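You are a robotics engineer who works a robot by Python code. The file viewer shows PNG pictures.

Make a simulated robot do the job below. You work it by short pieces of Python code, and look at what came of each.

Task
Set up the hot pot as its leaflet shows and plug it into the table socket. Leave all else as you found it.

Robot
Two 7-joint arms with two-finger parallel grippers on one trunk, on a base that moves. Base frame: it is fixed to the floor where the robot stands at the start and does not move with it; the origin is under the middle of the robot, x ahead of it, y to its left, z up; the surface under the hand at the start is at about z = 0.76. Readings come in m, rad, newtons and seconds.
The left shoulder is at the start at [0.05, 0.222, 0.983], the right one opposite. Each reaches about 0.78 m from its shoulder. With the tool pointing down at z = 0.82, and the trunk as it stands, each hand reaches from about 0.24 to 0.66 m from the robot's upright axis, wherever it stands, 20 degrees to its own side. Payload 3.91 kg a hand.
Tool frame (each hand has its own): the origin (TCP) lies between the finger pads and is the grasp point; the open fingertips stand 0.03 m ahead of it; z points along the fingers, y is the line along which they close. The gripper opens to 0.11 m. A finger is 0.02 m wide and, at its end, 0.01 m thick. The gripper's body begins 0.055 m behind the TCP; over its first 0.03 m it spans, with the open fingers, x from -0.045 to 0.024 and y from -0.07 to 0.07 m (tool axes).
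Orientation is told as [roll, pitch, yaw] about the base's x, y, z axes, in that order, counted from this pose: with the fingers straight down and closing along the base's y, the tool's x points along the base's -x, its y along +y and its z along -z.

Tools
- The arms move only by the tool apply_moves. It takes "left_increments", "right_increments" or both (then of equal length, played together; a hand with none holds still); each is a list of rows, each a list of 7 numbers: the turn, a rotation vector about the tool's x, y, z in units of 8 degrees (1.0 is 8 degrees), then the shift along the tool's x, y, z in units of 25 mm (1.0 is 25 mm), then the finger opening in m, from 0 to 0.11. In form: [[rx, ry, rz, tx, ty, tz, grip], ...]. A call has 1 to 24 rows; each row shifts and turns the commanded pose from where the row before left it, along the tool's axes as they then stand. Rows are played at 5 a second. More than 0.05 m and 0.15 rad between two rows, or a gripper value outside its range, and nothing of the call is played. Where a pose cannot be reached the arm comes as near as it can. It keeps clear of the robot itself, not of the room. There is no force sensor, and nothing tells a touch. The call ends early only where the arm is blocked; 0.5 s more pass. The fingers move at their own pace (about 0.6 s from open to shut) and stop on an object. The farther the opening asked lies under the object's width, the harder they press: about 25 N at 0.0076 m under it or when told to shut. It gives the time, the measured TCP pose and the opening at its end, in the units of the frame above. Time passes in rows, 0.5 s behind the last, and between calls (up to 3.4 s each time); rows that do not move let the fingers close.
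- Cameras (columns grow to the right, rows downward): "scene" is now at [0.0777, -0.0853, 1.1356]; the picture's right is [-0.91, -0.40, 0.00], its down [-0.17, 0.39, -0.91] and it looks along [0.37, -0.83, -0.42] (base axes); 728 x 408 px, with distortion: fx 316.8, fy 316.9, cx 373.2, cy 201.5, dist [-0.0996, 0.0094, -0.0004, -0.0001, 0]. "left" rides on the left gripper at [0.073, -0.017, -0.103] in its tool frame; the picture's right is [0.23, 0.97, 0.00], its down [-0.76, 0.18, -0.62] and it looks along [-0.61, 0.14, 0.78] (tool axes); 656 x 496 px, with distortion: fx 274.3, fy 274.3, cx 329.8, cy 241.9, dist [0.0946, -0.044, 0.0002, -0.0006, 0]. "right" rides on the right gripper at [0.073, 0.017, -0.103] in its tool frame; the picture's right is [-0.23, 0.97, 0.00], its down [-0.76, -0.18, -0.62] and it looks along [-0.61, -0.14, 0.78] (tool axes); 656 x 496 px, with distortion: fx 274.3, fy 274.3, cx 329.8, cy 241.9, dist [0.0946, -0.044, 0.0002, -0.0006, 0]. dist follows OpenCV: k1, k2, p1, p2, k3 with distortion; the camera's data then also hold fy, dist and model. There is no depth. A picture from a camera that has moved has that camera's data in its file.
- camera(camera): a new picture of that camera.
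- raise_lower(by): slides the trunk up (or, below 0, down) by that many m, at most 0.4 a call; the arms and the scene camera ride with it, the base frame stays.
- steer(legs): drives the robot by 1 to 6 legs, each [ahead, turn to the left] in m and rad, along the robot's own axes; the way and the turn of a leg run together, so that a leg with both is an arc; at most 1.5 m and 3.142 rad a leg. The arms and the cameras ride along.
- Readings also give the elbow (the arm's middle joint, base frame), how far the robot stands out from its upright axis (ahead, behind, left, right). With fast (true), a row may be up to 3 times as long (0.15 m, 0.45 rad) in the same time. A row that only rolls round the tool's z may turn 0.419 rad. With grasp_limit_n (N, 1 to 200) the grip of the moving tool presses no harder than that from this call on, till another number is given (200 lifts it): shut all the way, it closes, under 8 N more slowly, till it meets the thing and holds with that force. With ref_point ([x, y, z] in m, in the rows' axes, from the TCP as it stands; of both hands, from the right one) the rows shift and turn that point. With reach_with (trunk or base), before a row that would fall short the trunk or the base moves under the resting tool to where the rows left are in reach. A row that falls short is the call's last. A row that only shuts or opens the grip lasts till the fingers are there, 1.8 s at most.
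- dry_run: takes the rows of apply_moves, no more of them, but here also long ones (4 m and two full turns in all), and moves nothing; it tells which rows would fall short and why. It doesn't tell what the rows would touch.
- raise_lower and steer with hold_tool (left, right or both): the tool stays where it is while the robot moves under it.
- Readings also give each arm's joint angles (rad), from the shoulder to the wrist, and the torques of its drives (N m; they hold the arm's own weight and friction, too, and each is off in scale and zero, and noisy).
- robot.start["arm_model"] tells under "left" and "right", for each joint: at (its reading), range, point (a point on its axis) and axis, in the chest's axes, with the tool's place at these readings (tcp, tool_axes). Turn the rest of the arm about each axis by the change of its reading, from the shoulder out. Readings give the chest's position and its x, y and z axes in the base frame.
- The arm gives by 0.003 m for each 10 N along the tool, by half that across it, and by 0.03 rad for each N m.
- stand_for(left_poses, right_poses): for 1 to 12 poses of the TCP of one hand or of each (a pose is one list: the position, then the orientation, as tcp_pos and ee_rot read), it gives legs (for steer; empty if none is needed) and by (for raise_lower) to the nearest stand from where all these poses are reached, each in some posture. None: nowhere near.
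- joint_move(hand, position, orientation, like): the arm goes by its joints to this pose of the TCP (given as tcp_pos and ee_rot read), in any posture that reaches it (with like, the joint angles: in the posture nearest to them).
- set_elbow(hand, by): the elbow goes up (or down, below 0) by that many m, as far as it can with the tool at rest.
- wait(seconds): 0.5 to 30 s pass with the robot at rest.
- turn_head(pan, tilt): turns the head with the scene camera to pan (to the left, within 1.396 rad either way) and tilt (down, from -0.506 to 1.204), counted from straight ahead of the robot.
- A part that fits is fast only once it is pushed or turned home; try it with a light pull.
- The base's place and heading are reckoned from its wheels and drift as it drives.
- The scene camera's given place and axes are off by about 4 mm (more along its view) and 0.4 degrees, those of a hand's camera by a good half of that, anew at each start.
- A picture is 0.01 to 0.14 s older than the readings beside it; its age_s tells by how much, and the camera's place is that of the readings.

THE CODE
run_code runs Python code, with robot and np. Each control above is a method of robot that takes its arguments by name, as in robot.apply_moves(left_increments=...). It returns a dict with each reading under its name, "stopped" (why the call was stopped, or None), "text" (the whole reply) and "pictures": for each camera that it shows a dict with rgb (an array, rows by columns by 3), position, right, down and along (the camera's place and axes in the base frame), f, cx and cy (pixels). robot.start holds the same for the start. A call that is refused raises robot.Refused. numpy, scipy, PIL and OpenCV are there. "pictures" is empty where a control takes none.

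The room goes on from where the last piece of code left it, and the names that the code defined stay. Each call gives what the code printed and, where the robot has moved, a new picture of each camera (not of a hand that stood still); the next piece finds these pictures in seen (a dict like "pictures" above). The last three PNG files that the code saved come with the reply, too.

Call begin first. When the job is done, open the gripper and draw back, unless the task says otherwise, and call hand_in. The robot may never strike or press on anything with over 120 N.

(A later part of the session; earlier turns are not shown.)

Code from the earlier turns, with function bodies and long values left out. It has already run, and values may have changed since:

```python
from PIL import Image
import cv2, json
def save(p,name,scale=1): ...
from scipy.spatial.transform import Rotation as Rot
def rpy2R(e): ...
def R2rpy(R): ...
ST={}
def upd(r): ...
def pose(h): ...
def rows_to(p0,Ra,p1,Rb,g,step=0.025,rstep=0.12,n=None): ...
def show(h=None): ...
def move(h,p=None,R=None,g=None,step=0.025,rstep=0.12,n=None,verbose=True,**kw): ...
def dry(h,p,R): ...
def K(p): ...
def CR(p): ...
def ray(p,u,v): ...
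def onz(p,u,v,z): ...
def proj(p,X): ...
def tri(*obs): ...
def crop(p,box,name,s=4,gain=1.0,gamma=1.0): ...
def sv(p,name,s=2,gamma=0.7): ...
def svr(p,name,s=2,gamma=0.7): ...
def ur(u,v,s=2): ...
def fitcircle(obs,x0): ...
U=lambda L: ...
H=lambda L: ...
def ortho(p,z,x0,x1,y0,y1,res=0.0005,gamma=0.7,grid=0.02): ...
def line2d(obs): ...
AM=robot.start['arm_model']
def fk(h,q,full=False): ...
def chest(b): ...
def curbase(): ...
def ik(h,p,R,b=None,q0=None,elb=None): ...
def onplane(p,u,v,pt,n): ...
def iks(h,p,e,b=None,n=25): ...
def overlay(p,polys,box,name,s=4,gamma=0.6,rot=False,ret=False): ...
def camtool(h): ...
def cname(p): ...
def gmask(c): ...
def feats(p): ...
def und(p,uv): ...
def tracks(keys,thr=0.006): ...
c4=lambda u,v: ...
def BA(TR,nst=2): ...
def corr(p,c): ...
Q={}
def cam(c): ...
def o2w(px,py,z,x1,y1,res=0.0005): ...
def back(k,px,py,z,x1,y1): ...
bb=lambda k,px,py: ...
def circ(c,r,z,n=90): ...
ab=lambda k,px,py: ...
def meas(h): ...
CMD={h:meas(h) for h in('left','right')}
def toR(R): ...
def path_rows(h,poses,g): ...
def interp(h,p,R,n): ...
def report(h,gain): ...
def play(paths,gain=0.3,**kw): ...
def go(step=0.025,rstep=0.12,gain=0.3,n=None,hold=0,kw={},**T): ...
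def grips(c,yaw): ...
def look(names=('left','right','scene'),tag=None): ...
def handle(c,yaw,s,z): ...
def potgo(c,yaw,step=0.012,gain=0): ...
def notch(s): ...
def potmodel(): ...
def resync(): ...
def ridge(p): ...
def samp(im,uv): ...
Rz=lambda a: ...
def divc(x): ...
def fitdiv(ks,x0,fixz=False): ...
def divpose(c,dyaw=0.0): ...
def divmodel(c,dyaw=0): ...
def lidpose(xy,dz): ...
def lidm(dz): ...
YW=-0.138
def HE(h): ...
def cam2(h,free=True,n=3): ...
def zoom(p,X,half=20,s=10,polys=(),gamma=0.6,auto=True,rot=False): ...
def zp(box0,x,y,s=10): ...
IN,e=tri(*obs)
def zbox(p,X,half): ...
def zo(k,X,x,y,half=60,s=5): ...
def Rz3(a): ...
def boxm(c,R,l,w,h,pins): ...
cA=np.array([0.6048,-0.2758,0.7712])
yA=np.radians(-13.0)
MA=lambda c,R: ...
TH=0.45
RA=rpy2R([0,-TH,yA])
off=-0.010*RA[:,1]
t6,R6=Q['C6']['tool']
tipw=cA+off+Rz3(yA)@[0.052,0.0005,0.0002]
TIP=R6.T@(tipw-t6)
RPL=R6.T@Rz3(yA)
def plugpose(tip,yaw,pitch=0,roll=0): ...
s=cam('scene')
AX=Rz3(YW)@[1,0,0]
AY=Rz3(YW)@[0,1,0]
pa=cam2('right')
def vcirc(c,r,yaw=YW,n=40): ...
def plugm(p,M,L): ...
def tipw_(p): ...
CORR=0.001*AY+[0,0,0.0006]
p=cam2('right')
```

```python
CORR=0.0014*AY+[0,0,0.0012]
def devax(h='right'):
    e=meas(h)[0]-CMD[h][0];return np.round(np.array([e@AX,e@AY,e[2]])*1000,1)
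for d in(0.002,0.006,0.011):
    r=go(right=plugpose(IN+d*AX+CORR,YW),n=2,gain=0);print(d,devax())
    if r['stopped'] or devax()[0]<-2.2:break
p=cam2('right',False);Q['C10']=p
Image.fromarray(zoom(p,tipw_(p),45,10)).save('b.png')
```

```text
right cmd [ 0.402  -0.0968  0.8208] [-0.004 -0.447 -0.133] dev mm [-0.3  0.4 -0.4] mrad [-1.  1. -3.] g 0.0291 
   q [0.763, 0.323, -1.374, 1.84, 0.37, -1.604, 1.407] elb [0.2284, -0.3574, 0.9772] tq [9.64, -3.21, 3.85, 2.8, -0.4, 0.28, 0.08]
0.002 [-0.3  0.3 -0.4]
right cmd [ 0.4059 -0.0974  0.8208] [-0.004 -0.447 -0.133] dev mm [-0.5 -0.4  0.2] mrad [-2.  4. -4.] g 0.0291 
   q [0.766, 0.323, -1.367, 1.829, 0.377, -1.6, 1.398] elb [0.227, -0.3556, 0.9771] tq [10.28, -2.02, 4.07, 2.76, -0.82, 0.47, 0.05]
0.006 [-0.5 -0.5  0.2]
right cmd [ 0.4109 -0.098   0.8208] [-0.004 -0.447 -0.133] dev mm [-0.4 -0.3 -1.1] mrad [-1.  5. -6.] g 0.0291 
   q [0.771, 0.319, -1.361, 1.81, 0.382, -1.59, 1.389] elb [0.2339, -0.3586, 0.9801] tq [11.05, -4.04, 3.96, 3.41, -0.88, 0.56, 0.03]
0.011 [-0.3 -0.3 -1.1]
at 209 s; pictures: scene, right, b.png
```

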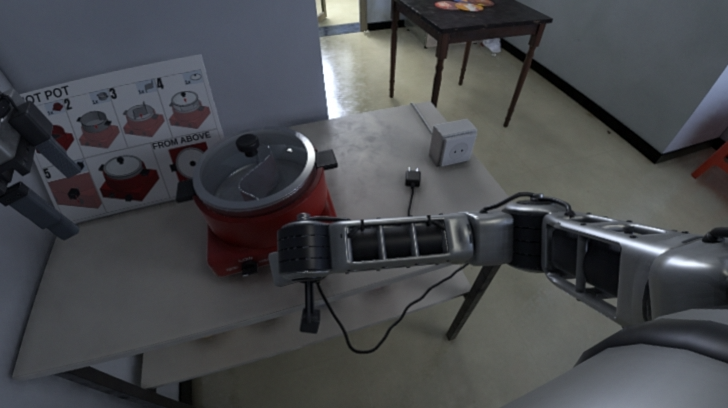

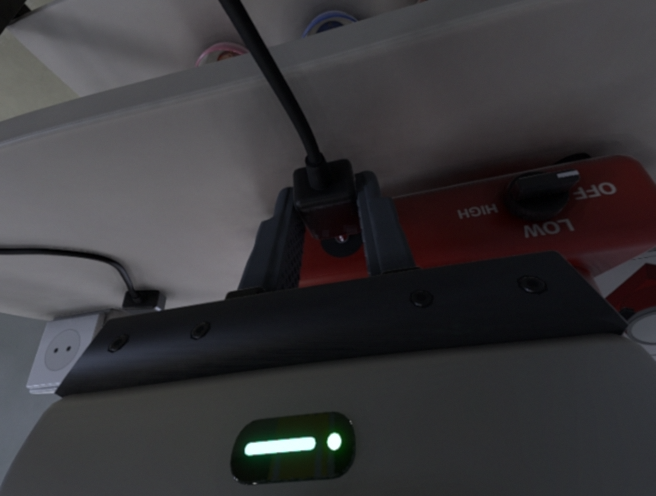

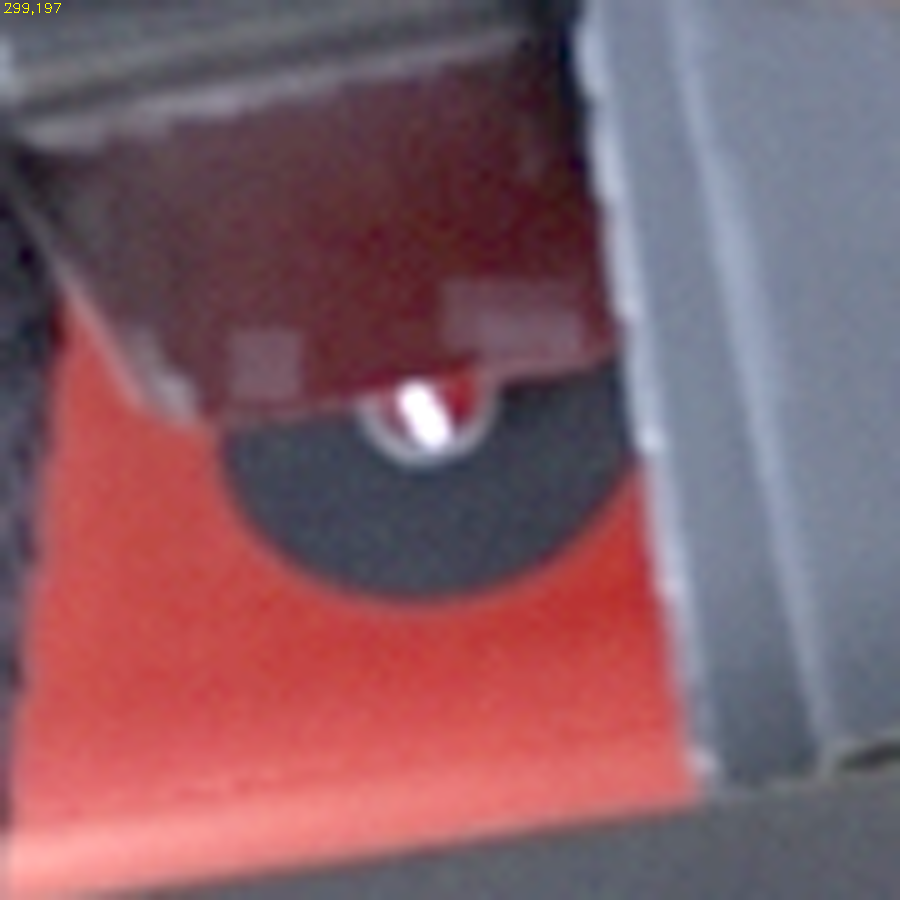

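```python
for d in(0.016,0.021,0.026,0.030,0.033,0.035):
    r=go(right=plugpose(IN+d*AX+CORR,YW),n=2,gain=0);print(d,devax())
    if r['stopped'] or devax()[0]<-3.0:break
p=cam2('right',False);Q['C11']=p
Image.fromarray(np.hstack([zoom(p,tipw_(p)-0.04*AX,70,5,[vcirc(IN,0.014)]+plugm(p,MA,0.052)),zoom(p,tipw_(p)-0.04*AX,70,5)])).save('b.png')
```

```text
right cmd [ 0.4158 -0.0987  0.8208] [-0.004 -0.447 -0.133] dev mm [-1.5 -0.5 -0.3] mrad [-4.  7. -6.] g 0.0291 
   q [0.791, 0.318, -1.374, 1.794, 0.401, -1.578, 1.393] elb [0.2358, -0.3552, 0.9838] tq [11.63, -2.63, 4.86, 3.56, -1.29, 0.83, -0.01]
0.016 [-1.4 -0.7 -0.3]
right cmd [ 0.4208 -0.0994  0.8208] [-0.004 -0.447 -0.133] dev mm [-1.3  0.1 -0.9] mrad [-2.  8. -5.] g 0.0291 
   q [0.794, 0.316, -1.367, 1.778, 0.407, -1.566, 1.381] elb [0.2331, -0.3566, 0.9848] tq [12.42, -3.7, 4.91, 3.54, -1.26, 0.82, 0.05]
0.021 [-1.3 -0.1 -0.9]
right cmd [ 0.4258 -0.1001  0.8208] [-0.004 -0.447 -0.133] dev mm [-3.9  0.3 -0.2] mrad [-3. 12. -5.] g 0.0291 
   q [0.798, 0.312, -1.361, 1.766, 0.415, -1.564, 1.372] elb [0.2374, -0.3541, 0.9843] tq [13.84, -3.17, 5.76, 2.39, -2.2, 1.37, -0.07]
0.026 [-3.9 -0.3 -0.2]
at 211 s; pictures: scene, right, b.png
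```

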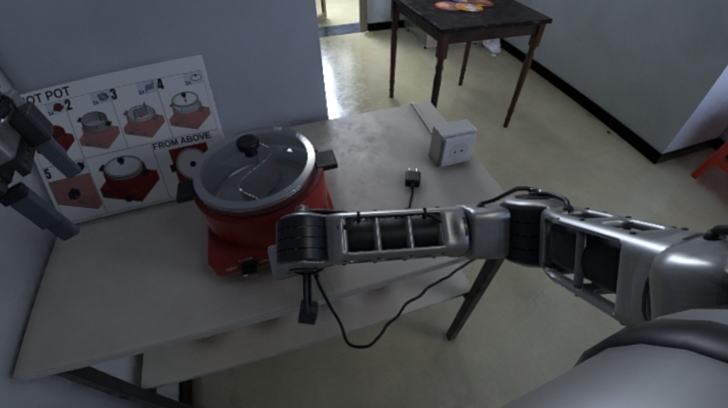

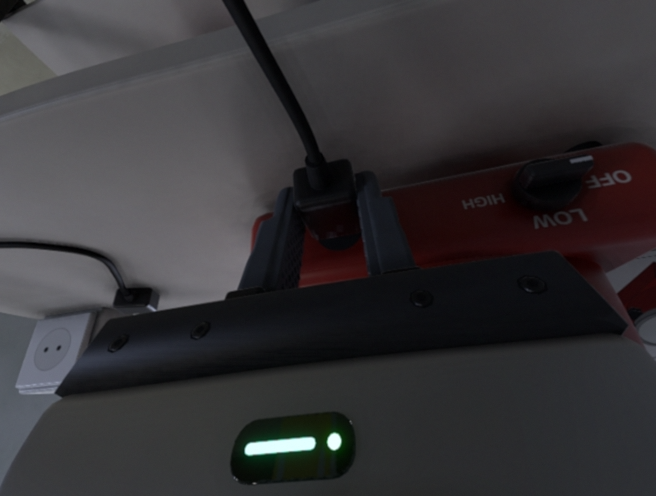

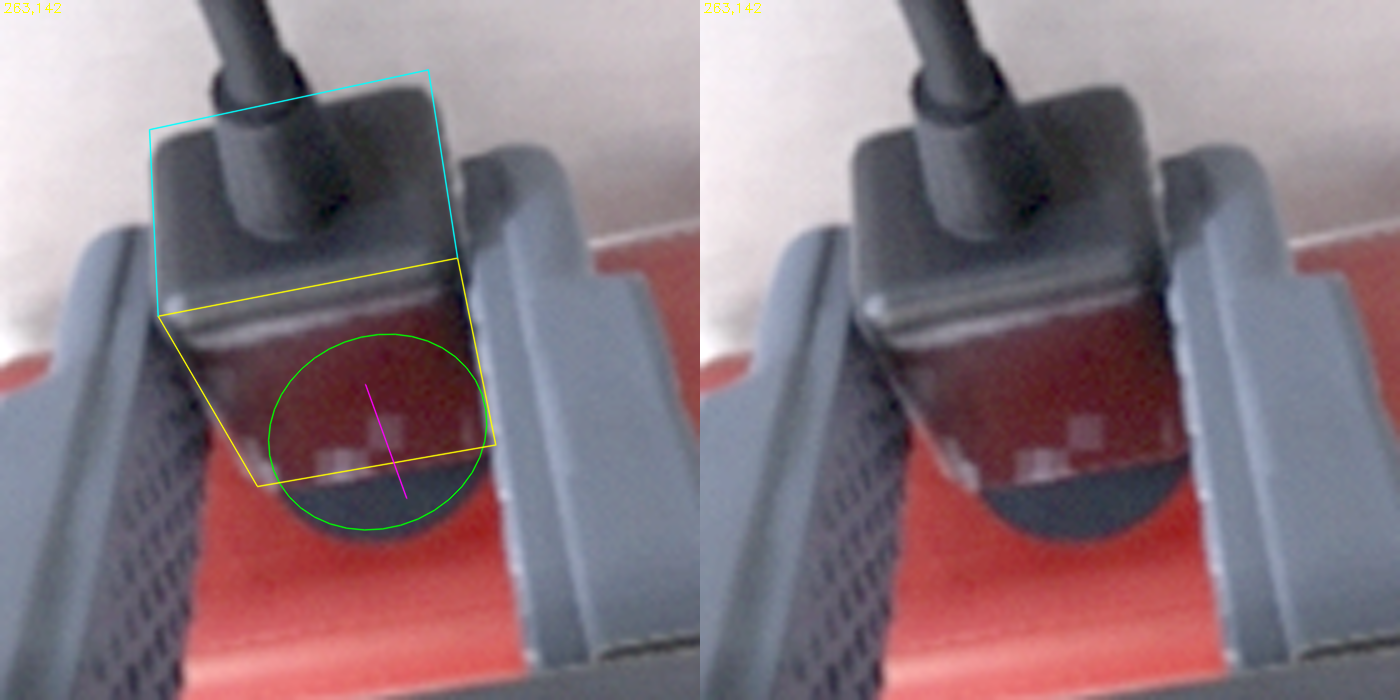

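```python
def jac(h,q,pt_tool):
    m=AM[h];T=np.eye(4);axs=[];pts=[]
    for i in range(7):
        a=np.array(m['axis'][i]);a=a/np.linalg.norm(a);pt=np.array(m['point'][i])
        pts.append(T[:3,:3]@pt+T[:3,3]);axs.append(T[:3,:3]@a)
        R=Rot.from_rotvec(a*(q[i]-m['at'][i])).as_matrix();A=np.eye(4);A[:3,:3]=R;A[:3,3]=pt-R@pt;T=T@A
    p,R=fk(h,q);p=p+R@pt_tool;Rc=np.array(ST['chest axes']).T
    return Rc@np.array([np.cross(a,p-o) for a,o in zip(axs,pts)]).T
def force(t0,h='right',pt=[0,0,0.025]):
    J=jac(h,ST[h+'_joint angles'],np.array(pt));w=1/np.array([.6,.6,.3,.4,.12,.12,.08])
    F=np.linalg.lstsq(J.T*w[:,None],(np.array(ST[h+'_joint torques'])-t0)*w,rcond=None)[0];return np.round([F@AX,F@AY,F[2]],1)
TQ0=np.array([9.4,-3.0,3.65,3.1,-0.43,0.23,0.07]);print(force(TQ0))
def faceortho(p,c=None,w=(-0.07,0.19),h=(-0.04,0.035),res=0.0002):
    c=IN if c is None else c
    ys=np.arange(w[1],w[0],-res);zs=np.arange(h[1],h[0],-res);Y,Z=np.meshgrid(ys,zs)
    X=c+Y.reshape(-1,1)*AY+Z.reshape(-1,1)*np.array([0,0,1]);uv=proj(p,X).reshape(Y.shape+(2,)).astype(np.float32)
    im=cv2.remap(p['rgb'],uv[...,0],uv[...,1],cv2.INTER_CUBIC);im=(np.clip(im/160.,0,1)**0.6*255).astype(np.uint8).copy()
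    for y in np.arange(-0.06,w[1],0.02):
        for z in np.arange(-0.04,h[1],0.02):cv2.drawMarker(im,(int(round((w[1]-y)/res)),int(round((h[1]-z)/res))),(0,255,255),cv2.MARKER_CROSS,8,1)
    return im
Image.fromarray(np.vstack([faceortho(Q[k]) for k in('I1','C9','C11')])).save('a.png')
```

```text
[ 9.9  3.6 -0.1]
at 211 s; pictures: a.png
```

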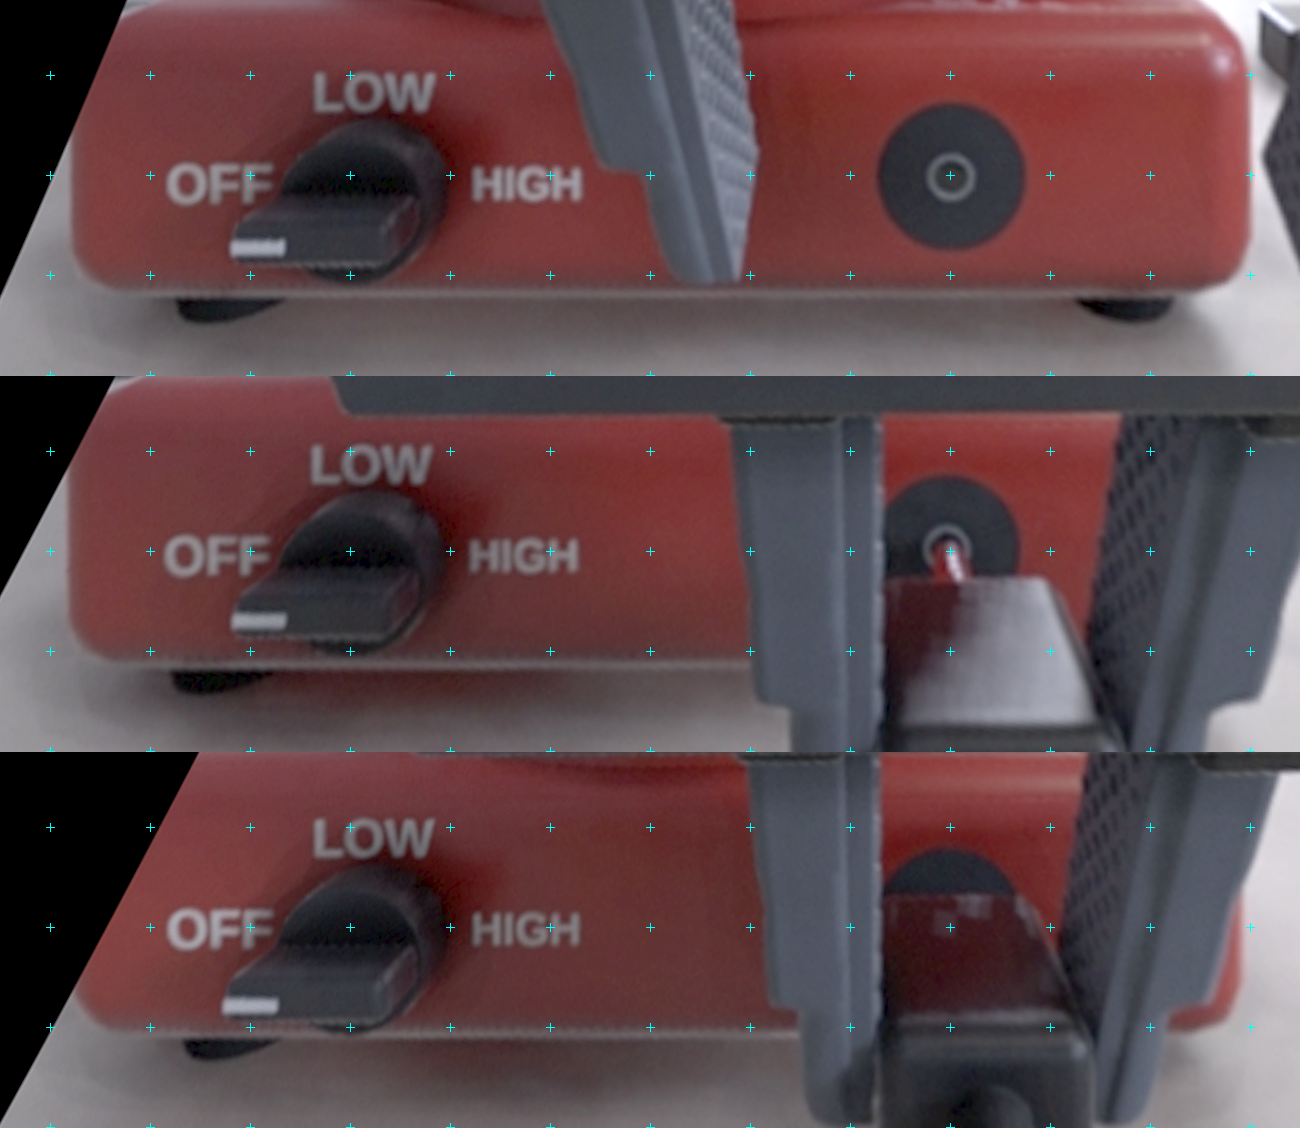

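```python
for d in(0.029,0.032,0.035,0.038,0.041):
    r=go(right=plugpose(IN+d*AX+CORR,YW),n=2,gain=0);F=force(TQ0);print('>>',d,devax(),F,'depth',round(d*1000+devax()[0],1))
    if r['stopped'] or F[0]>22:break
p=cam2('right',False);Q['C12']=p
Image.fromarray(np.vstack([faceortho(Q[k]) for k in('C11','C12')])).save('a.png')
Image.fromarray(np.hstack([zoom(p,tipw_(p)-0.04*AX,70,5,[vcirc(IN,0.0147)]+plugm(p,MA,0.052)),zoom(p,tipw_(p)-0.04*AX,70,5)])).save('b.png')
```

```text
right cmd [ 0.4287 -0.1005  0.8208] [-0.004 -0.447 -0.133] dev mm [-6.2  1.5  0.3] mrad [-3. 15. -6.] g 0.0291 
   q [0.801, 0.309, -1.36, 1.759, 0.419, -1.564, 1.368] elb [0.2353, -0.354, 0.9867] tq [15.19, -3.28, 6.15, 2.01, -2.87, 1.86, -0.05]
>> 0.029 [-6.3  0.7  0.3] [14.   5.2 -1.4] depth 22.7
right cmd [ 0.4317 -0.1009  0.8208] [-0.004 -0.447 -0.133] dev mm [-4.5 -0.3  0.4] mrad [-3. 13. -4.] g 0.0291 
   q [0.805, 0.311, -1.356, 1.747, 0.424, -1.553, 1.358] elb [0.2402, -0.3546, 0.9869] tq [14.07, -3.87, 5.37, 2.54, -2.27, 1.72, -0.06]
>> 0.032 [-4.5 -0.9  0.4] [10.8  5.1 -1.3] depth 27.5
right cmd [ 0.4347 -0.1013  0.8208] [-0.004 -0.447 -0.133] dev mm [-3.4  0.3 -0.1] mrad [-2. 13. -0.] g 0.0291 
   q [0.808, 0.307, -1.351, 1.735, 0.428, -1.546, 1.347] elb [0.2431, -0.3522, 0.9895] tq [14.13, -3.71, 5.35, 2.57, -2.23, 1.65, 0.0]
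>> 0.035 [-3.4 -0.2 -0.1] [10.5  4.7 -1. ] depth 31.6
right cmd [ 0.4376 -0.1018  0.8208] [-0.004 -0.447 -0.133] dev mm [-5.5  0.6 -0.2] mrad [-4. 15. -1.] g 0.0291 
   q [0.81, 0.305, -1.351, 1.728, 0.429, -1.545, 1.344] elb [0.2357, -0.3542, 0.9873] tq [15.29, -3.8, 5.78, 2.09, -2.54, 1.96, -0.07]
>> 0.038 [-5.5 -0.2 -0.2] [13.   5.7 -1.7] depth 32.5
right cmd [ 0.4406 -0.1022  0.8208] [-0.004 -0.447 -0.133] dev mm [-8.3  0.7 -0.6] mrad [-5. 16. -1.] g 0.0291 
   q [0.812, 0.304, -1.349, 1.724, 0.433, -1.545, 1.34] elb [0.2393, -0.351, 0.9875] tq [16.92, -2.87, 6.59, 1.35, -3.65, 2.48, -0.08]
>> 0.041 [-8.3 -0.5 -0.6] [19.4  6.9 -3.5] depth 32.7
at 214 s; pictures: scene, right, a.png, b.png
```

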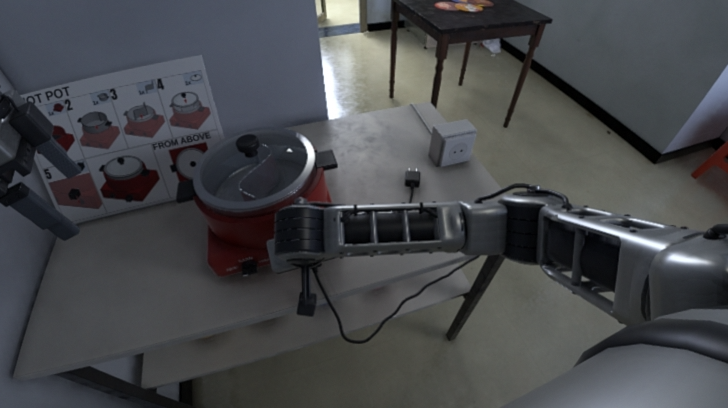

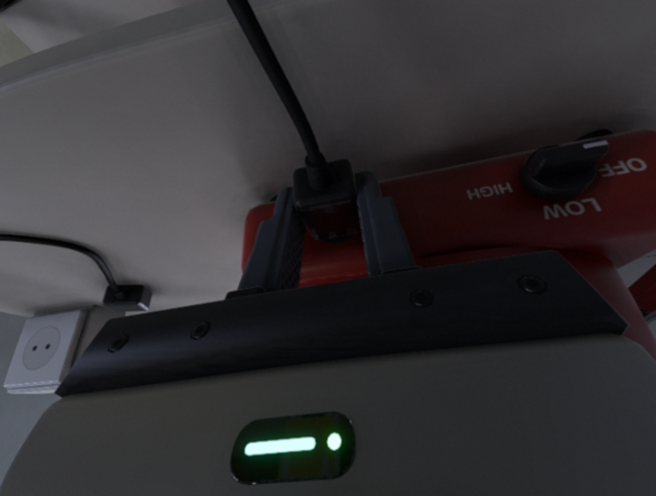

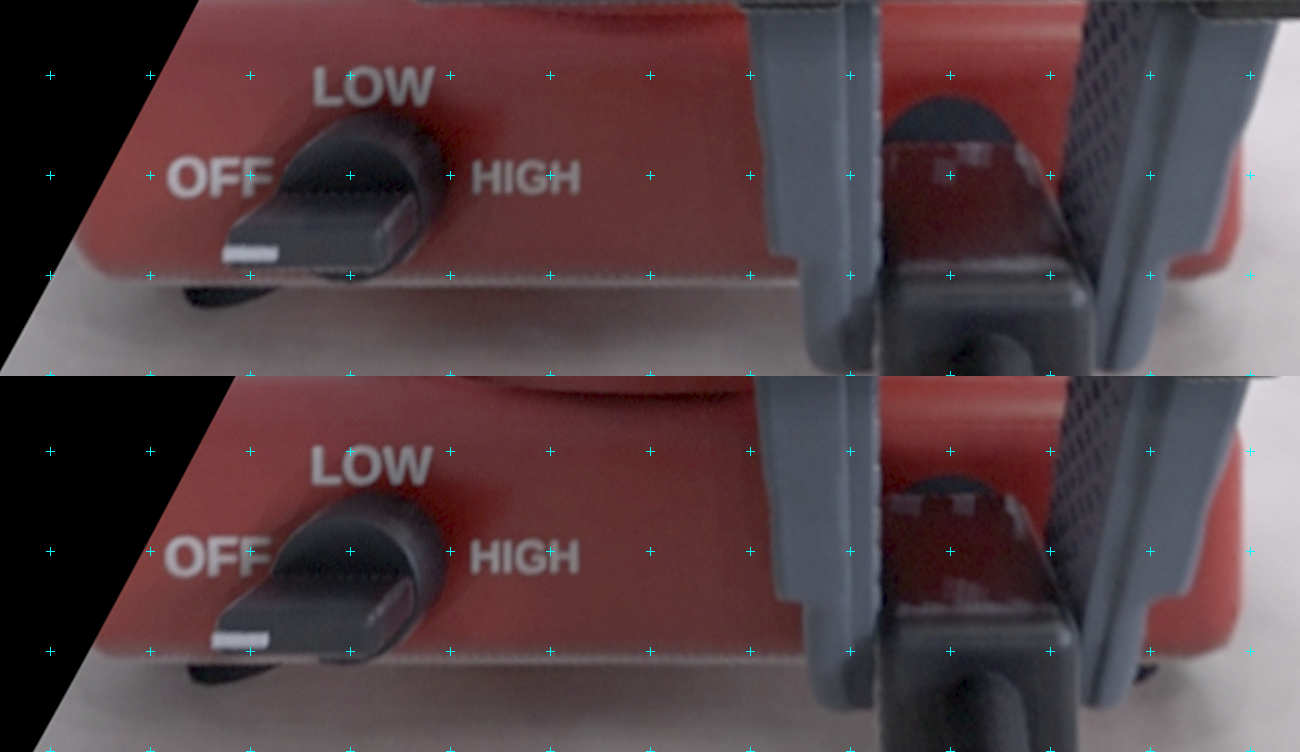

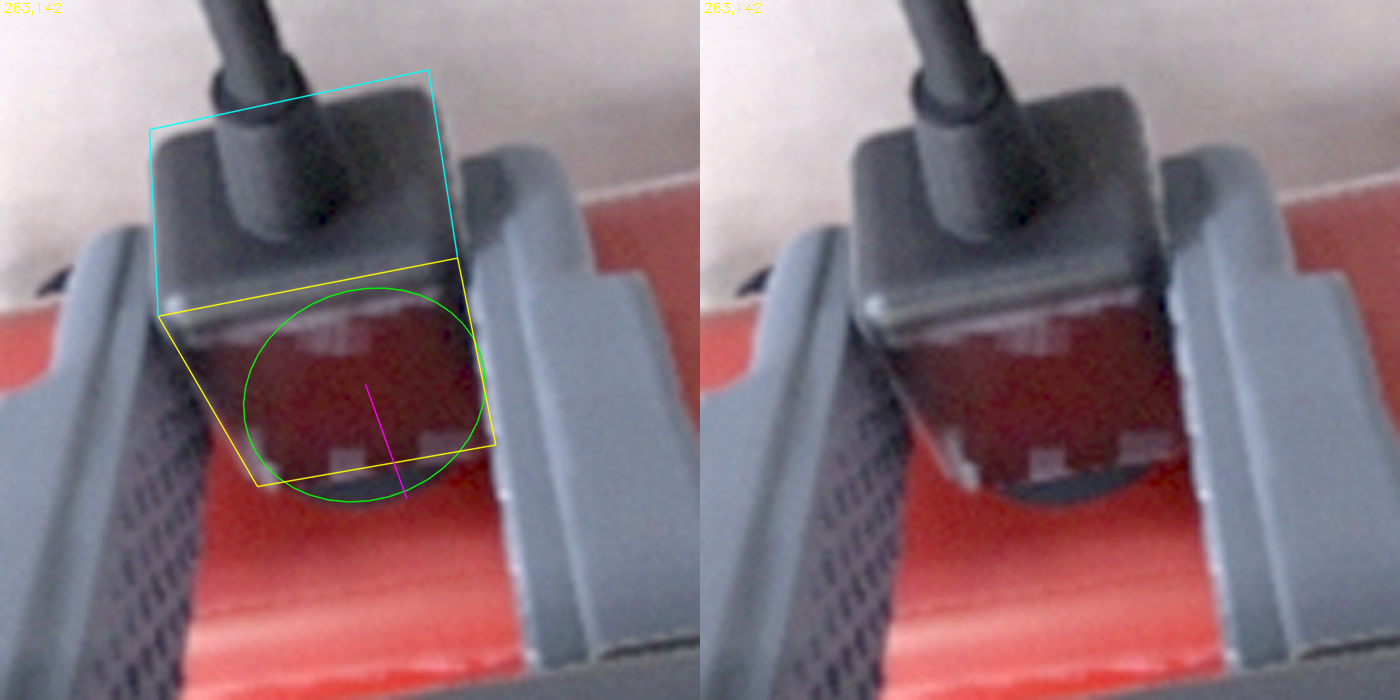

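```python
for d in(0.0335,0.0305,0.037,0.0335):
    r=go(right=plugpose(IN+d*AX+CORR,YW),n=2,gain=0);F=force(TQ0);print('>>',d,devax(),F,'depth',round(d*1000+devax()[0],1))
r=go(right=(None,None,0.05),hold=3,gain=0)
t,R=CMD['right']
r=go(right=(t-0.012*AX+[0,0,0.045],),step=0.008,gain=0.2)
p=cam2('right');Q['C13']=p
r=go(right=([0.40,-0.17,0.88],[0,-0.45,0.75]),step=0.02)
p2=cam2('right');Q['C14']=p2
Image.fromarray(np.hstack([zoom(p,IN-0.02*AX,60,5,rot=False),zoom(p2,IN-0.02*AX,60,5)])[::-1,::-1]).save('b.png')
```

```text
right cmd [ 0.4332 -0.1011  0.8208] [-0.004 -0.447 -0.133] dev mm [-1.1 -0.2 -0.8] mrad [-4. 11. -1.] g 0.0291 
   q [0.806, 0.307, -1.349, 1.735, 0.422, -1.545, 1.346] elb [0.2377, -0.3585, 0.9902] tq [12.34, -4.04, 4.65, 3.67, -1.5, 1.34, 0.11]
>> 0.0335 [-1.  -0.3 -0.8] [5.8 4.  0.5] depth 32.5
right cmd [ 0.4302 -0.1007  0.8208] [-0.004 -0.447 -0.133] dev mm [ 2.1 -0.7 -0.8] mrad [-2.  6. -0.] g 0.0291 
   q [0.805, 0.309, -1.349, 1.738, 0.417, -1.543, 1.347] elb [0.236, -0.3551, 0.9881] tq [10.79, -4.44, 4.23, 4.07, -0.77, 0.73, 0.13]
>> 0.0305 [ 2.2 -0.4 -0.8] [0.9 2.1 2.3] depth 32.7
right cmd [ 0.4366 -0.1016  0.8208] [-0.004 -0.447 -0.133] dev mm [-5.1 -0.3 -1.4] mrad [-2. 10. -2.] g 0.0291 
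   q [0.806, 0.307, -1.347, 1.731, 0.422, -1.543, 1.344] elb [0.236, -0.3551, 0.9881] tq [13.62, -3.35, 5.31, 2.69, -1.9, 1.58, -0.04]
>> 0.037 [-5.1 -1.  -1.4] [ 9.2  4.5 -0.9] depth 31.9
right cmd [ 0.4332 -0.1011  0.8208] [-0.004 -0.447 -0.133] dev mm [-0.9 -0.2 -0.7] mrad [-2.  9. -1.] g 0.0291 
   q [0.805, 0.309, -1.347, 1.737, 0.419, -1.545, 1.344] elb [0.236, -0.3551, 0.9881] tq [11.73, -3.53, 4.38, 3.46, -1.3, 1.18, 0.04]
>> 0.0335 [-0.8 -0.3 -0.7] [ 5.1  3.4 -0.3] depth 32.7
right cmd [ 0.4332 -0.1011  0.8208] [-0.004 -0.447 -0.133] dev mm [ 0.   0.3 -0. ] mrad [ 2. -5. -1.] g 0.0501 
   q [0.803, 0.311, -1.347, 1.74, 0.408, -1.538, 1.349] elb [0.2382, -0.3564, 0.9855] tq [9.48, -2.03, 3.54, 3.14, -0.4, 0.2, 0.1]
right cmd [ 0.4213 -0.0995  0.8658] [-0.004 -0.447 -0.133] dev mm [ 0.1  0.4 -0.2] mrad [ 1. -5. -0.] g 0.0501 
   q [0.859, 0.319, -1.318, 1.873, 0.471, -1.676, 1.377] elb [0.2486, -0.3595, 1.0002] tq [10.25, -2.8, 3.51, 2.9, -0.37, 0.23, 0.14]
right cmd [ 0.4  -0.17  0.88] [-0.   -0.45  0.75] dev mm [ 0.5 -0.3  0.3] mrad [-5. -3. -3.] g 0.0501 
   q [0.948, 0.791, -1.333, 2.066, 0.913, -1.166, 0.408] elb [0.1993, -0.4775, 1.0592] tq [9.07, 0.07, 4.17, 2.19, -0.06, 0.55, 0.14]
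at 221 s; pictures: scene, right, b.png
```

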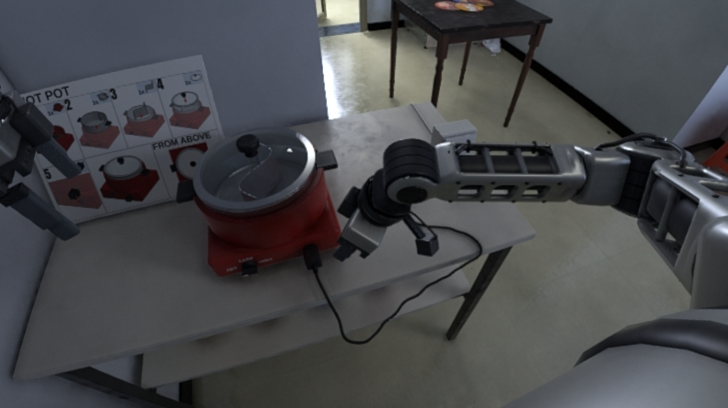

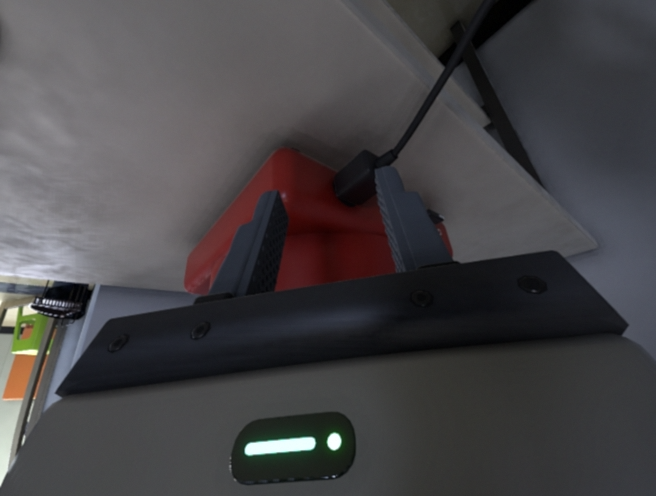

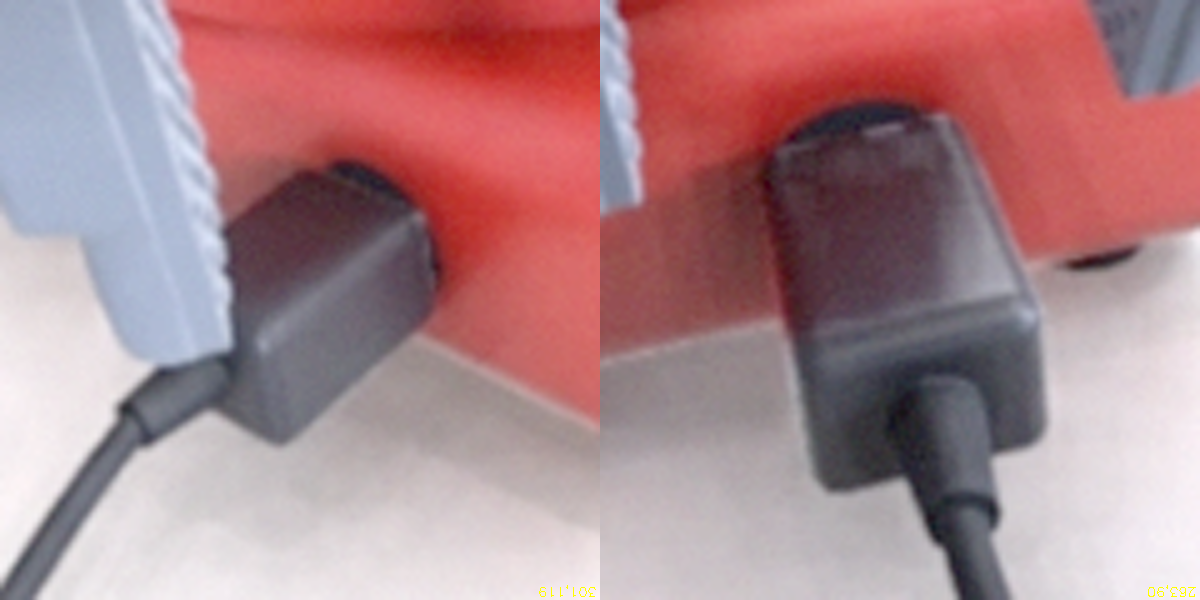

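```python
SK=np.array([0.575,-0.524,0.803])
r=go(right=([0.46,-0.33,0.92],[0,-0.4,0.0],0.07))
ks=[]
for i,(p,e) in enumerate([([0.51,-0.46,0.86],[0,-0.6,-0.75]),([0.505,-0.515,0.835],[0,-0.55,YW]),([0.50,-0.57,0.86],[0,-0.6,0.45]),([0.50,-0.515,0.90],[0,-0.3,YW])]):
    r=go(right=(p,e));Q[f'K{i}']=cam2('right');ks.append(f'K{i}')
Image.fromarray(np.vstack([np.hstack([zoom(Q[k],SK,40,7,gamma=1.2) for k in ks[:2]]),np.hstack([zoom(Q[k],SK,40,7,gamma=1.2) for k in ks[2:]])])).save('a.png');svr(Q['K1'],'b.png')
```

```text
right cmd [ 0.46 -0.33  0.92] [ 0.  -0.4 -0. ] dev mm [ 1.  -0.1  0.1] mrad [-2.  4.  2.] g 0.0699 
   q [1.004, 0.988, -1.169, 1.916, 0.979, -1.309, 0.794] elb [0.1636, -0.5171, 1.0963] tq [9.97, 1.93, 4.25, 1.49, -0.26, 0.33, 0.01]
right cmd [ 0.51 -0.46  0.86] [ 0.   -0.6  -0.75] dev mm [ 1.1  0.5 -0. ] mrad [-3. -0.  3.] g 0.0699 
   q [0.895, 0.909, -1.159, 1.541, 0.579, -1.251, 1.367] elb [0.1717, -0.5018, 1.0696] tq [11.17, 4.09, 4.39, 1.8, -0.42, 0.23, 0.02]
right cmd [ 0.505 -0.515  0.835] [-0.    -0.55  -0.138] dev mm [ 0.5 -0.6  0.8] mrad [-3. -2.  4.] g 0.0699 
   q [0.866, 1.079, -1.185, 1.365, 1.072, -0.747, 0.428] elb [0.1341, -0.5285, 1.0895] tq [9.27, 6.12, 4.65, 1.25, -0.08, 0.64, 0.11]
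right cmd [ 0.5  -0.57  0.86] [-0.   -0.6   0.45] dev mm [0.4 0.2 0.4] mrad [ 2. -1.  0.] g 0.0699 
   q [0.866, 1.056, -1.0, 0.96, 1.826, -0.916, -0.934] elb [0.1407, -0.5266, 1.0903] tq [10.53, 6.3, 4.12, 1.04, 0.53, 0.36, 0.1]
right cmd [ 0.5   -0.515  0.9  ] [ 0.    -0.3   -0.138] dev mm [ 0.2  0.6 -0.6] mrad [-4.  3. -2.] g 0.0699 
   q [1.114, 1.052, -1.229, 1.314, 1.281, -1.171, 0.297] elb [0.158, -0.5256, 1.1217] tq [11.19, 3.12, 4.73, 0.63, -0.08, 0.29, 0.1]
at 230 s; pictures: scene, right, a.png, b.png
```

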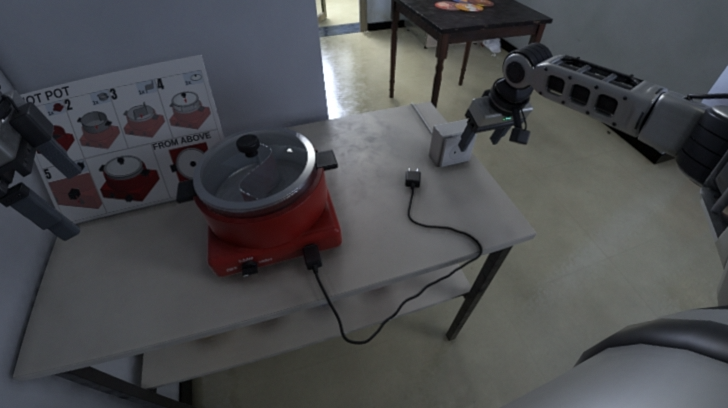

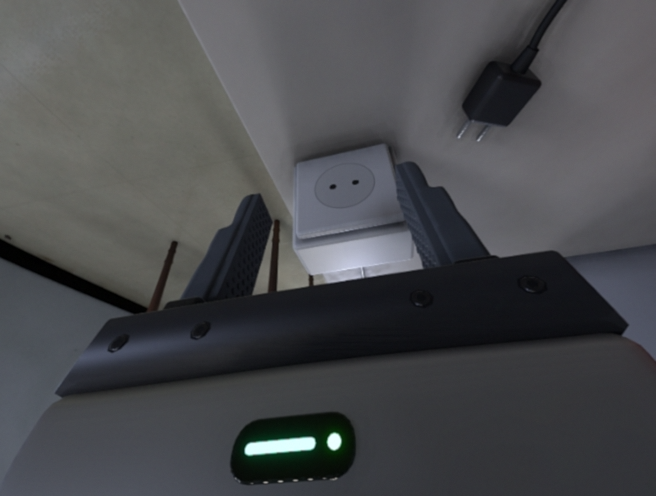

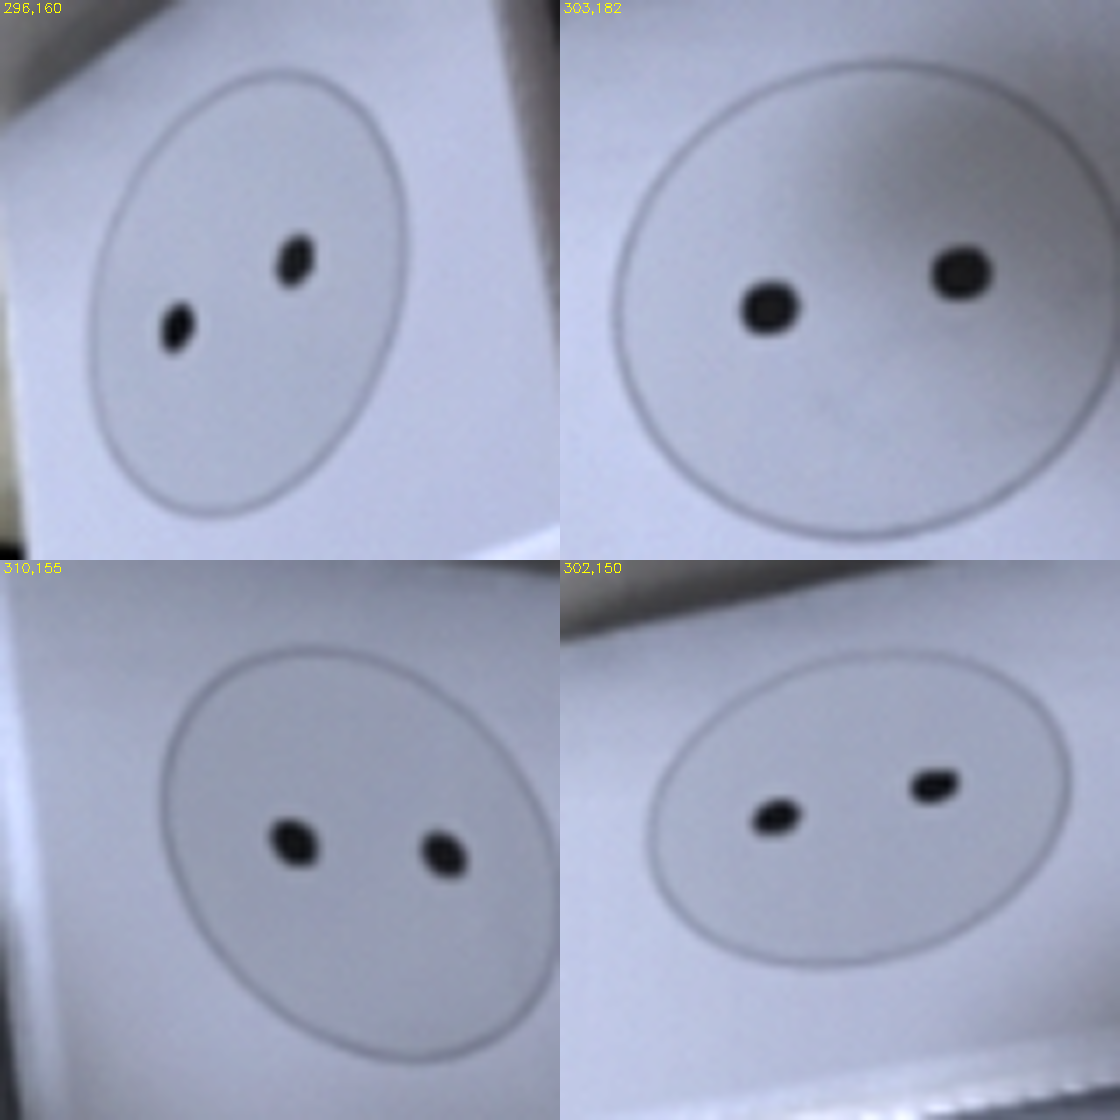

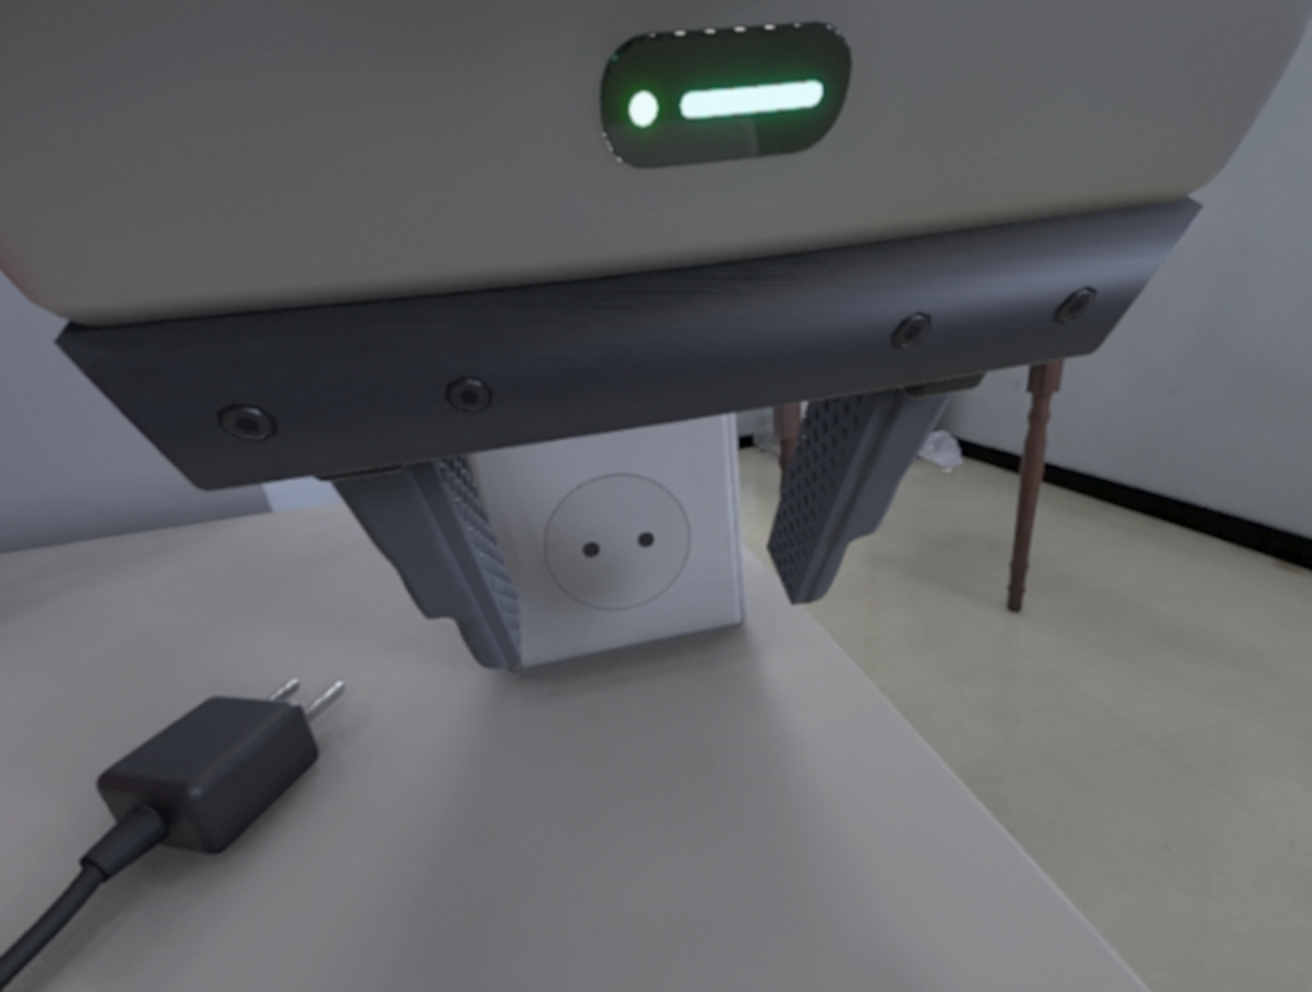

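```python
zk=lambda k,x,y:zo(k,SK,x,y,40,7)
H1,e=tri(zk('K0',177.5,327.5),zk('K1',770,308),zk('K2',294,843),zk('K3',776.5,817));print(H1,e)
H2,e=tri(zk('K0',295,261),zk('K1',961.5,273),zk('K2',444.5,855),zk('K3',935,786));print(H2,e)
HC=(H1+H2)/2;d=H2-H1;print(HC,np.linalg.norm(d),'yaw',np.arctan2(-d[0],d[1]),'roll',d[2]/0.019)
CB=np.array([0.562,-0.398,0.775])
r=go(right=([0.50,-0.44,0.90],[0,-0.3,-0.3]))
ks=[]
for i,(p,e) in enumerate([([0.54,-0.385,0.86],[0,-0.2,-0.5]),([0.545,-0.42,0.87],[0,-0.3,0.4])]):
    r=go(right=(p,e));Q[f'D{i}']=cam2('right');ks.append(f'D{i}')
Image.fromarray(np.vstack([np.hstack([zoom(Q[k],CB,60,5) for k in ks]),np.hstack([zoom(Q[k],CB,60,5) for k in('K3','K1')])])).save('a.png')
```

```text
[ 0.56142859 -0.52847639  0.809689  ] [0.1, 0.2, 0.5, 0.5]
[ 0.56403532 -0.50960446  0.80971366] [0.1, 0.2, 0.3, 0.4]
[ 0.56273195 -0.51904042  0.80970133] 0.01905112348995112 yaw -0.13725900794401327 roll 0.0012978198883993816
right cmd [ 0.5  -0.44  0.9 ] [ 0.  -0.3 -0.3] dev mm [ 0.3  0.5 -1.3] mrad [ 1. -2. -2.] g 0.0699 
   q [1.126, 0.993, -1.278, 1.517, 1.134, -1.246, 0.745] elb [0.1753, -0.5157, 1.1157] tq [11.31, 2.06, 4.41, 1.05, -0.08, 0.19, 0.02]
right cmd [ 0.54  -0.385  0.86 ] [ 0.  -0.2 -0.5] dev mm [-0.9  0.5  0.2] mrad [1. 2. 0.] g 0.0699 
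   q [1.131, 0.698, -1.29, 1.227, 1.101, -1.326, 0.929] elb [0.2349, -0.4588, 1.0873] tq [13.4, 1.42, 4.27, 1.28, -0.03, 0.22, 0.05]
right cmd [ 0.545 -0.42   0.87 ] [-0.  -0.3  0.4] dev mm [-0.  -0.5 -0. ] mrad [ 4. -2.  1.] g 0.0699 
   q [1.119, 0.824, -1.253, 1.175, 1.361, -1.138, -0.197] elb [0.21, -0.4853, 1.0991] tq [12.38, 2.78, 4.22, 1.47, 0.03, 0.5, 0.15]
at 235 s; pictures: scene, right, a.png
```

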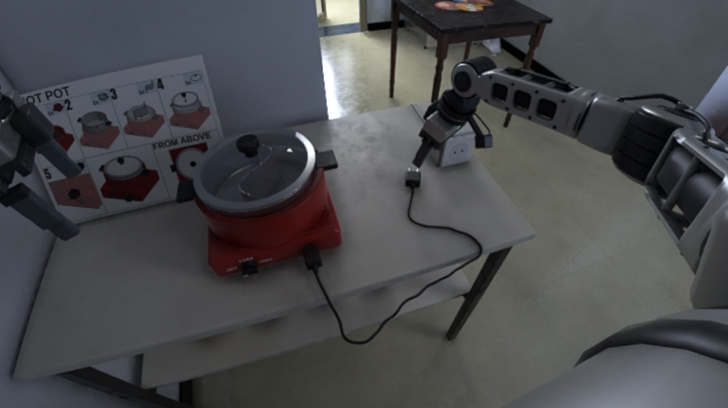

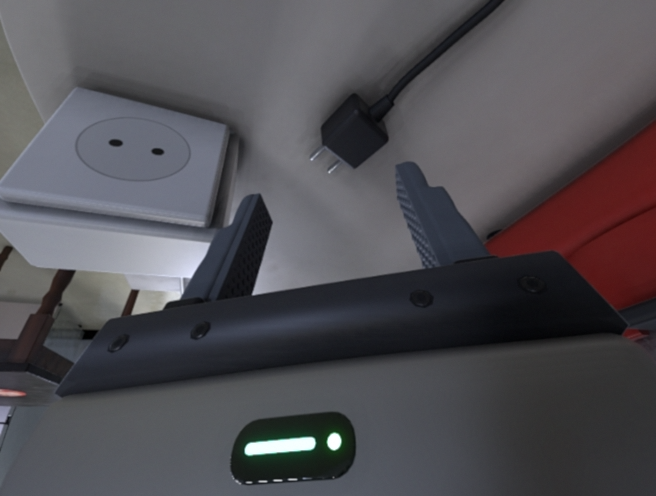

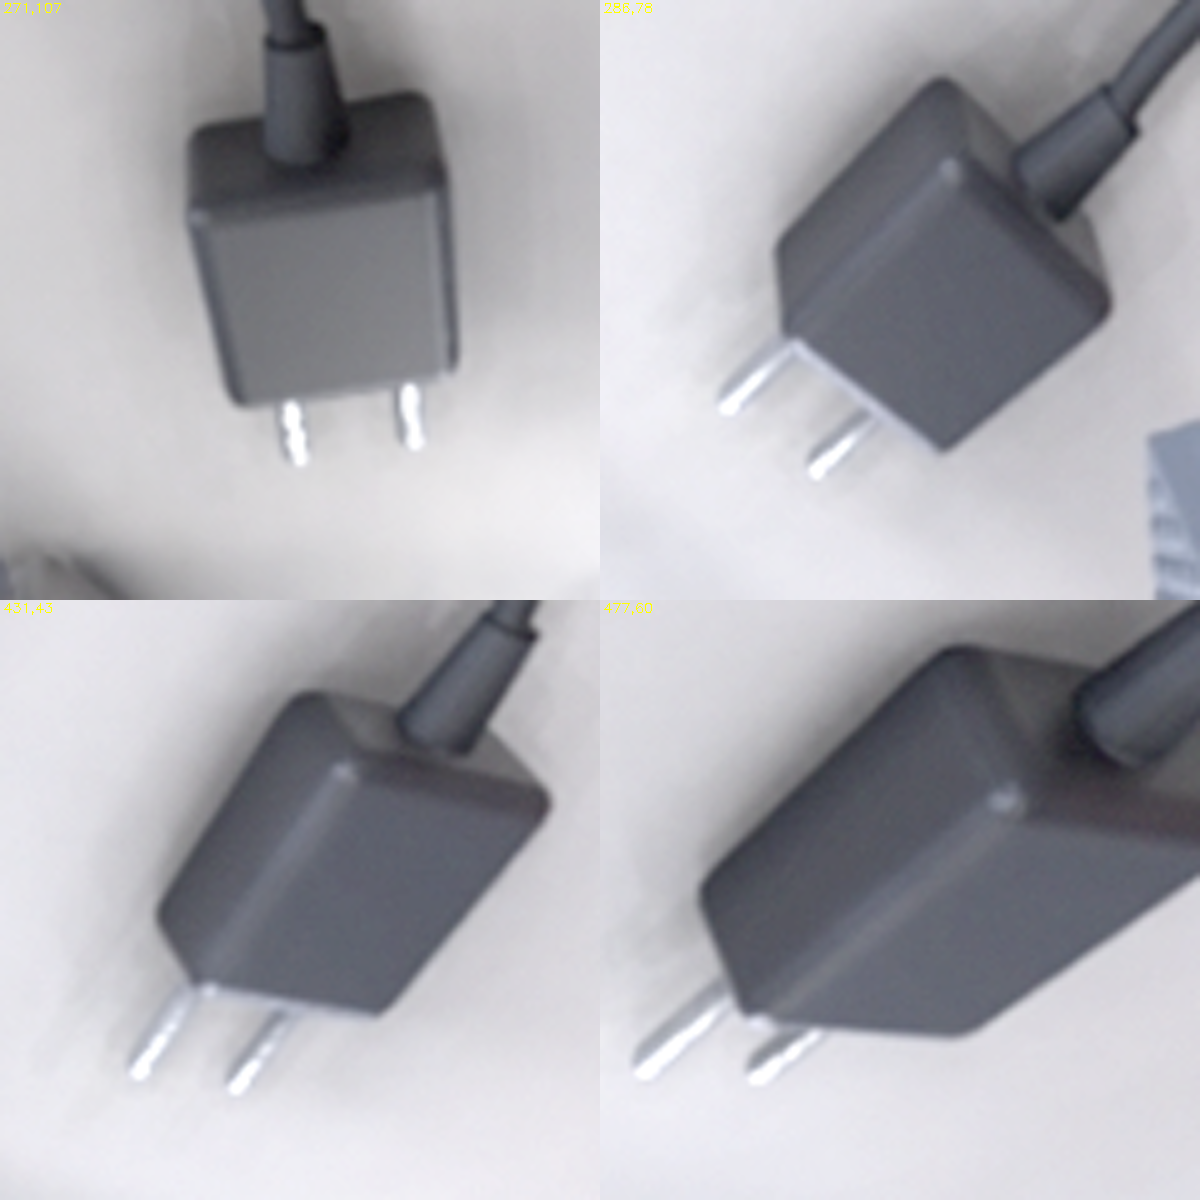

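```python
zb=lambda k,x,y:zo(k,CB,x,y)
B1,e=tri(zb('D0',298,462),zb('D1',721,412),zb('K3',135,1076),zb('K1',638,1076));print(B1,e)
B2,e=tri(zb('D0',415,446),zb('D1',811,476),zb('K3',233,1091),zb('K1',754,1081));print(B2,e)
RB,e=tri(zb('D0',295,35),zb('D1',1123,108),zb('K3',512,625));print('boot end',RB,e)
BT=(B1+B2)/2;d=B2-B1;print(np.linalg.norm(d),np.arctan2(-d[0],d[1]),np.arctan2(*(BT-RB)[1::-1]),np.linalg.norm(BT-RB))
yB=float(np.arctan2(*(BT-RB)[1::-1]));cB=BT-Rz3(yB)@[0.0378,0,0];cB[2]=0.7725;print(cB)
MB=lambda c,R:boxm(c,R,0.033,0.035,0.024,[(0.0095,0.0378),(-0.0095,0.0378)])
RBg=rpy2R([0,-0.2,yB]);pB=cB-0.022*RBg[:,2]
r=go(right=(pB+[0,0,0.04],RBg,0.056),step=0.015)
p=cam2('right');Q['D2']=p
Image.fromarray(zoom(p,cB,90,5,MB(cB,Rz3(yB)))).save('a.png')
```

```text
[ 0.58674208 -0.42042411  0.77266577] [0.5, 0.4, 0.4, 0.7]
[ 0.59744142 -0.4041422   0.77243271] [0.4, 0.4, 0.4, 0.6]
boot end [ 0.53409769 -0.37488974  0.77125642] [0.3, 0.4, 0.2]
0.019484119376721155 -0.5813716439712467 -0.5726969024678044 0.06901629515581703
[ 0.56032302 -0.39179931  0.7725    ]
right cmd [ 0.5566 -0.3894  0.8341] [ 0.    -0.2   -0.573] dev mm [ 0.8  0.8 -0.1] mrad [-3.  6.  2.] g 0.0559 
   q [1.127, 0.607, -1.311, 1.045, 1.094, -1.271, 0.929] elb [0.2521, -0.4377, 1.0798] tq [13.27, 1.04, 3.74, 1.21, -0.13, 0.31, 0.04]
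at 237 s; pictures: scene, right, a.png
```

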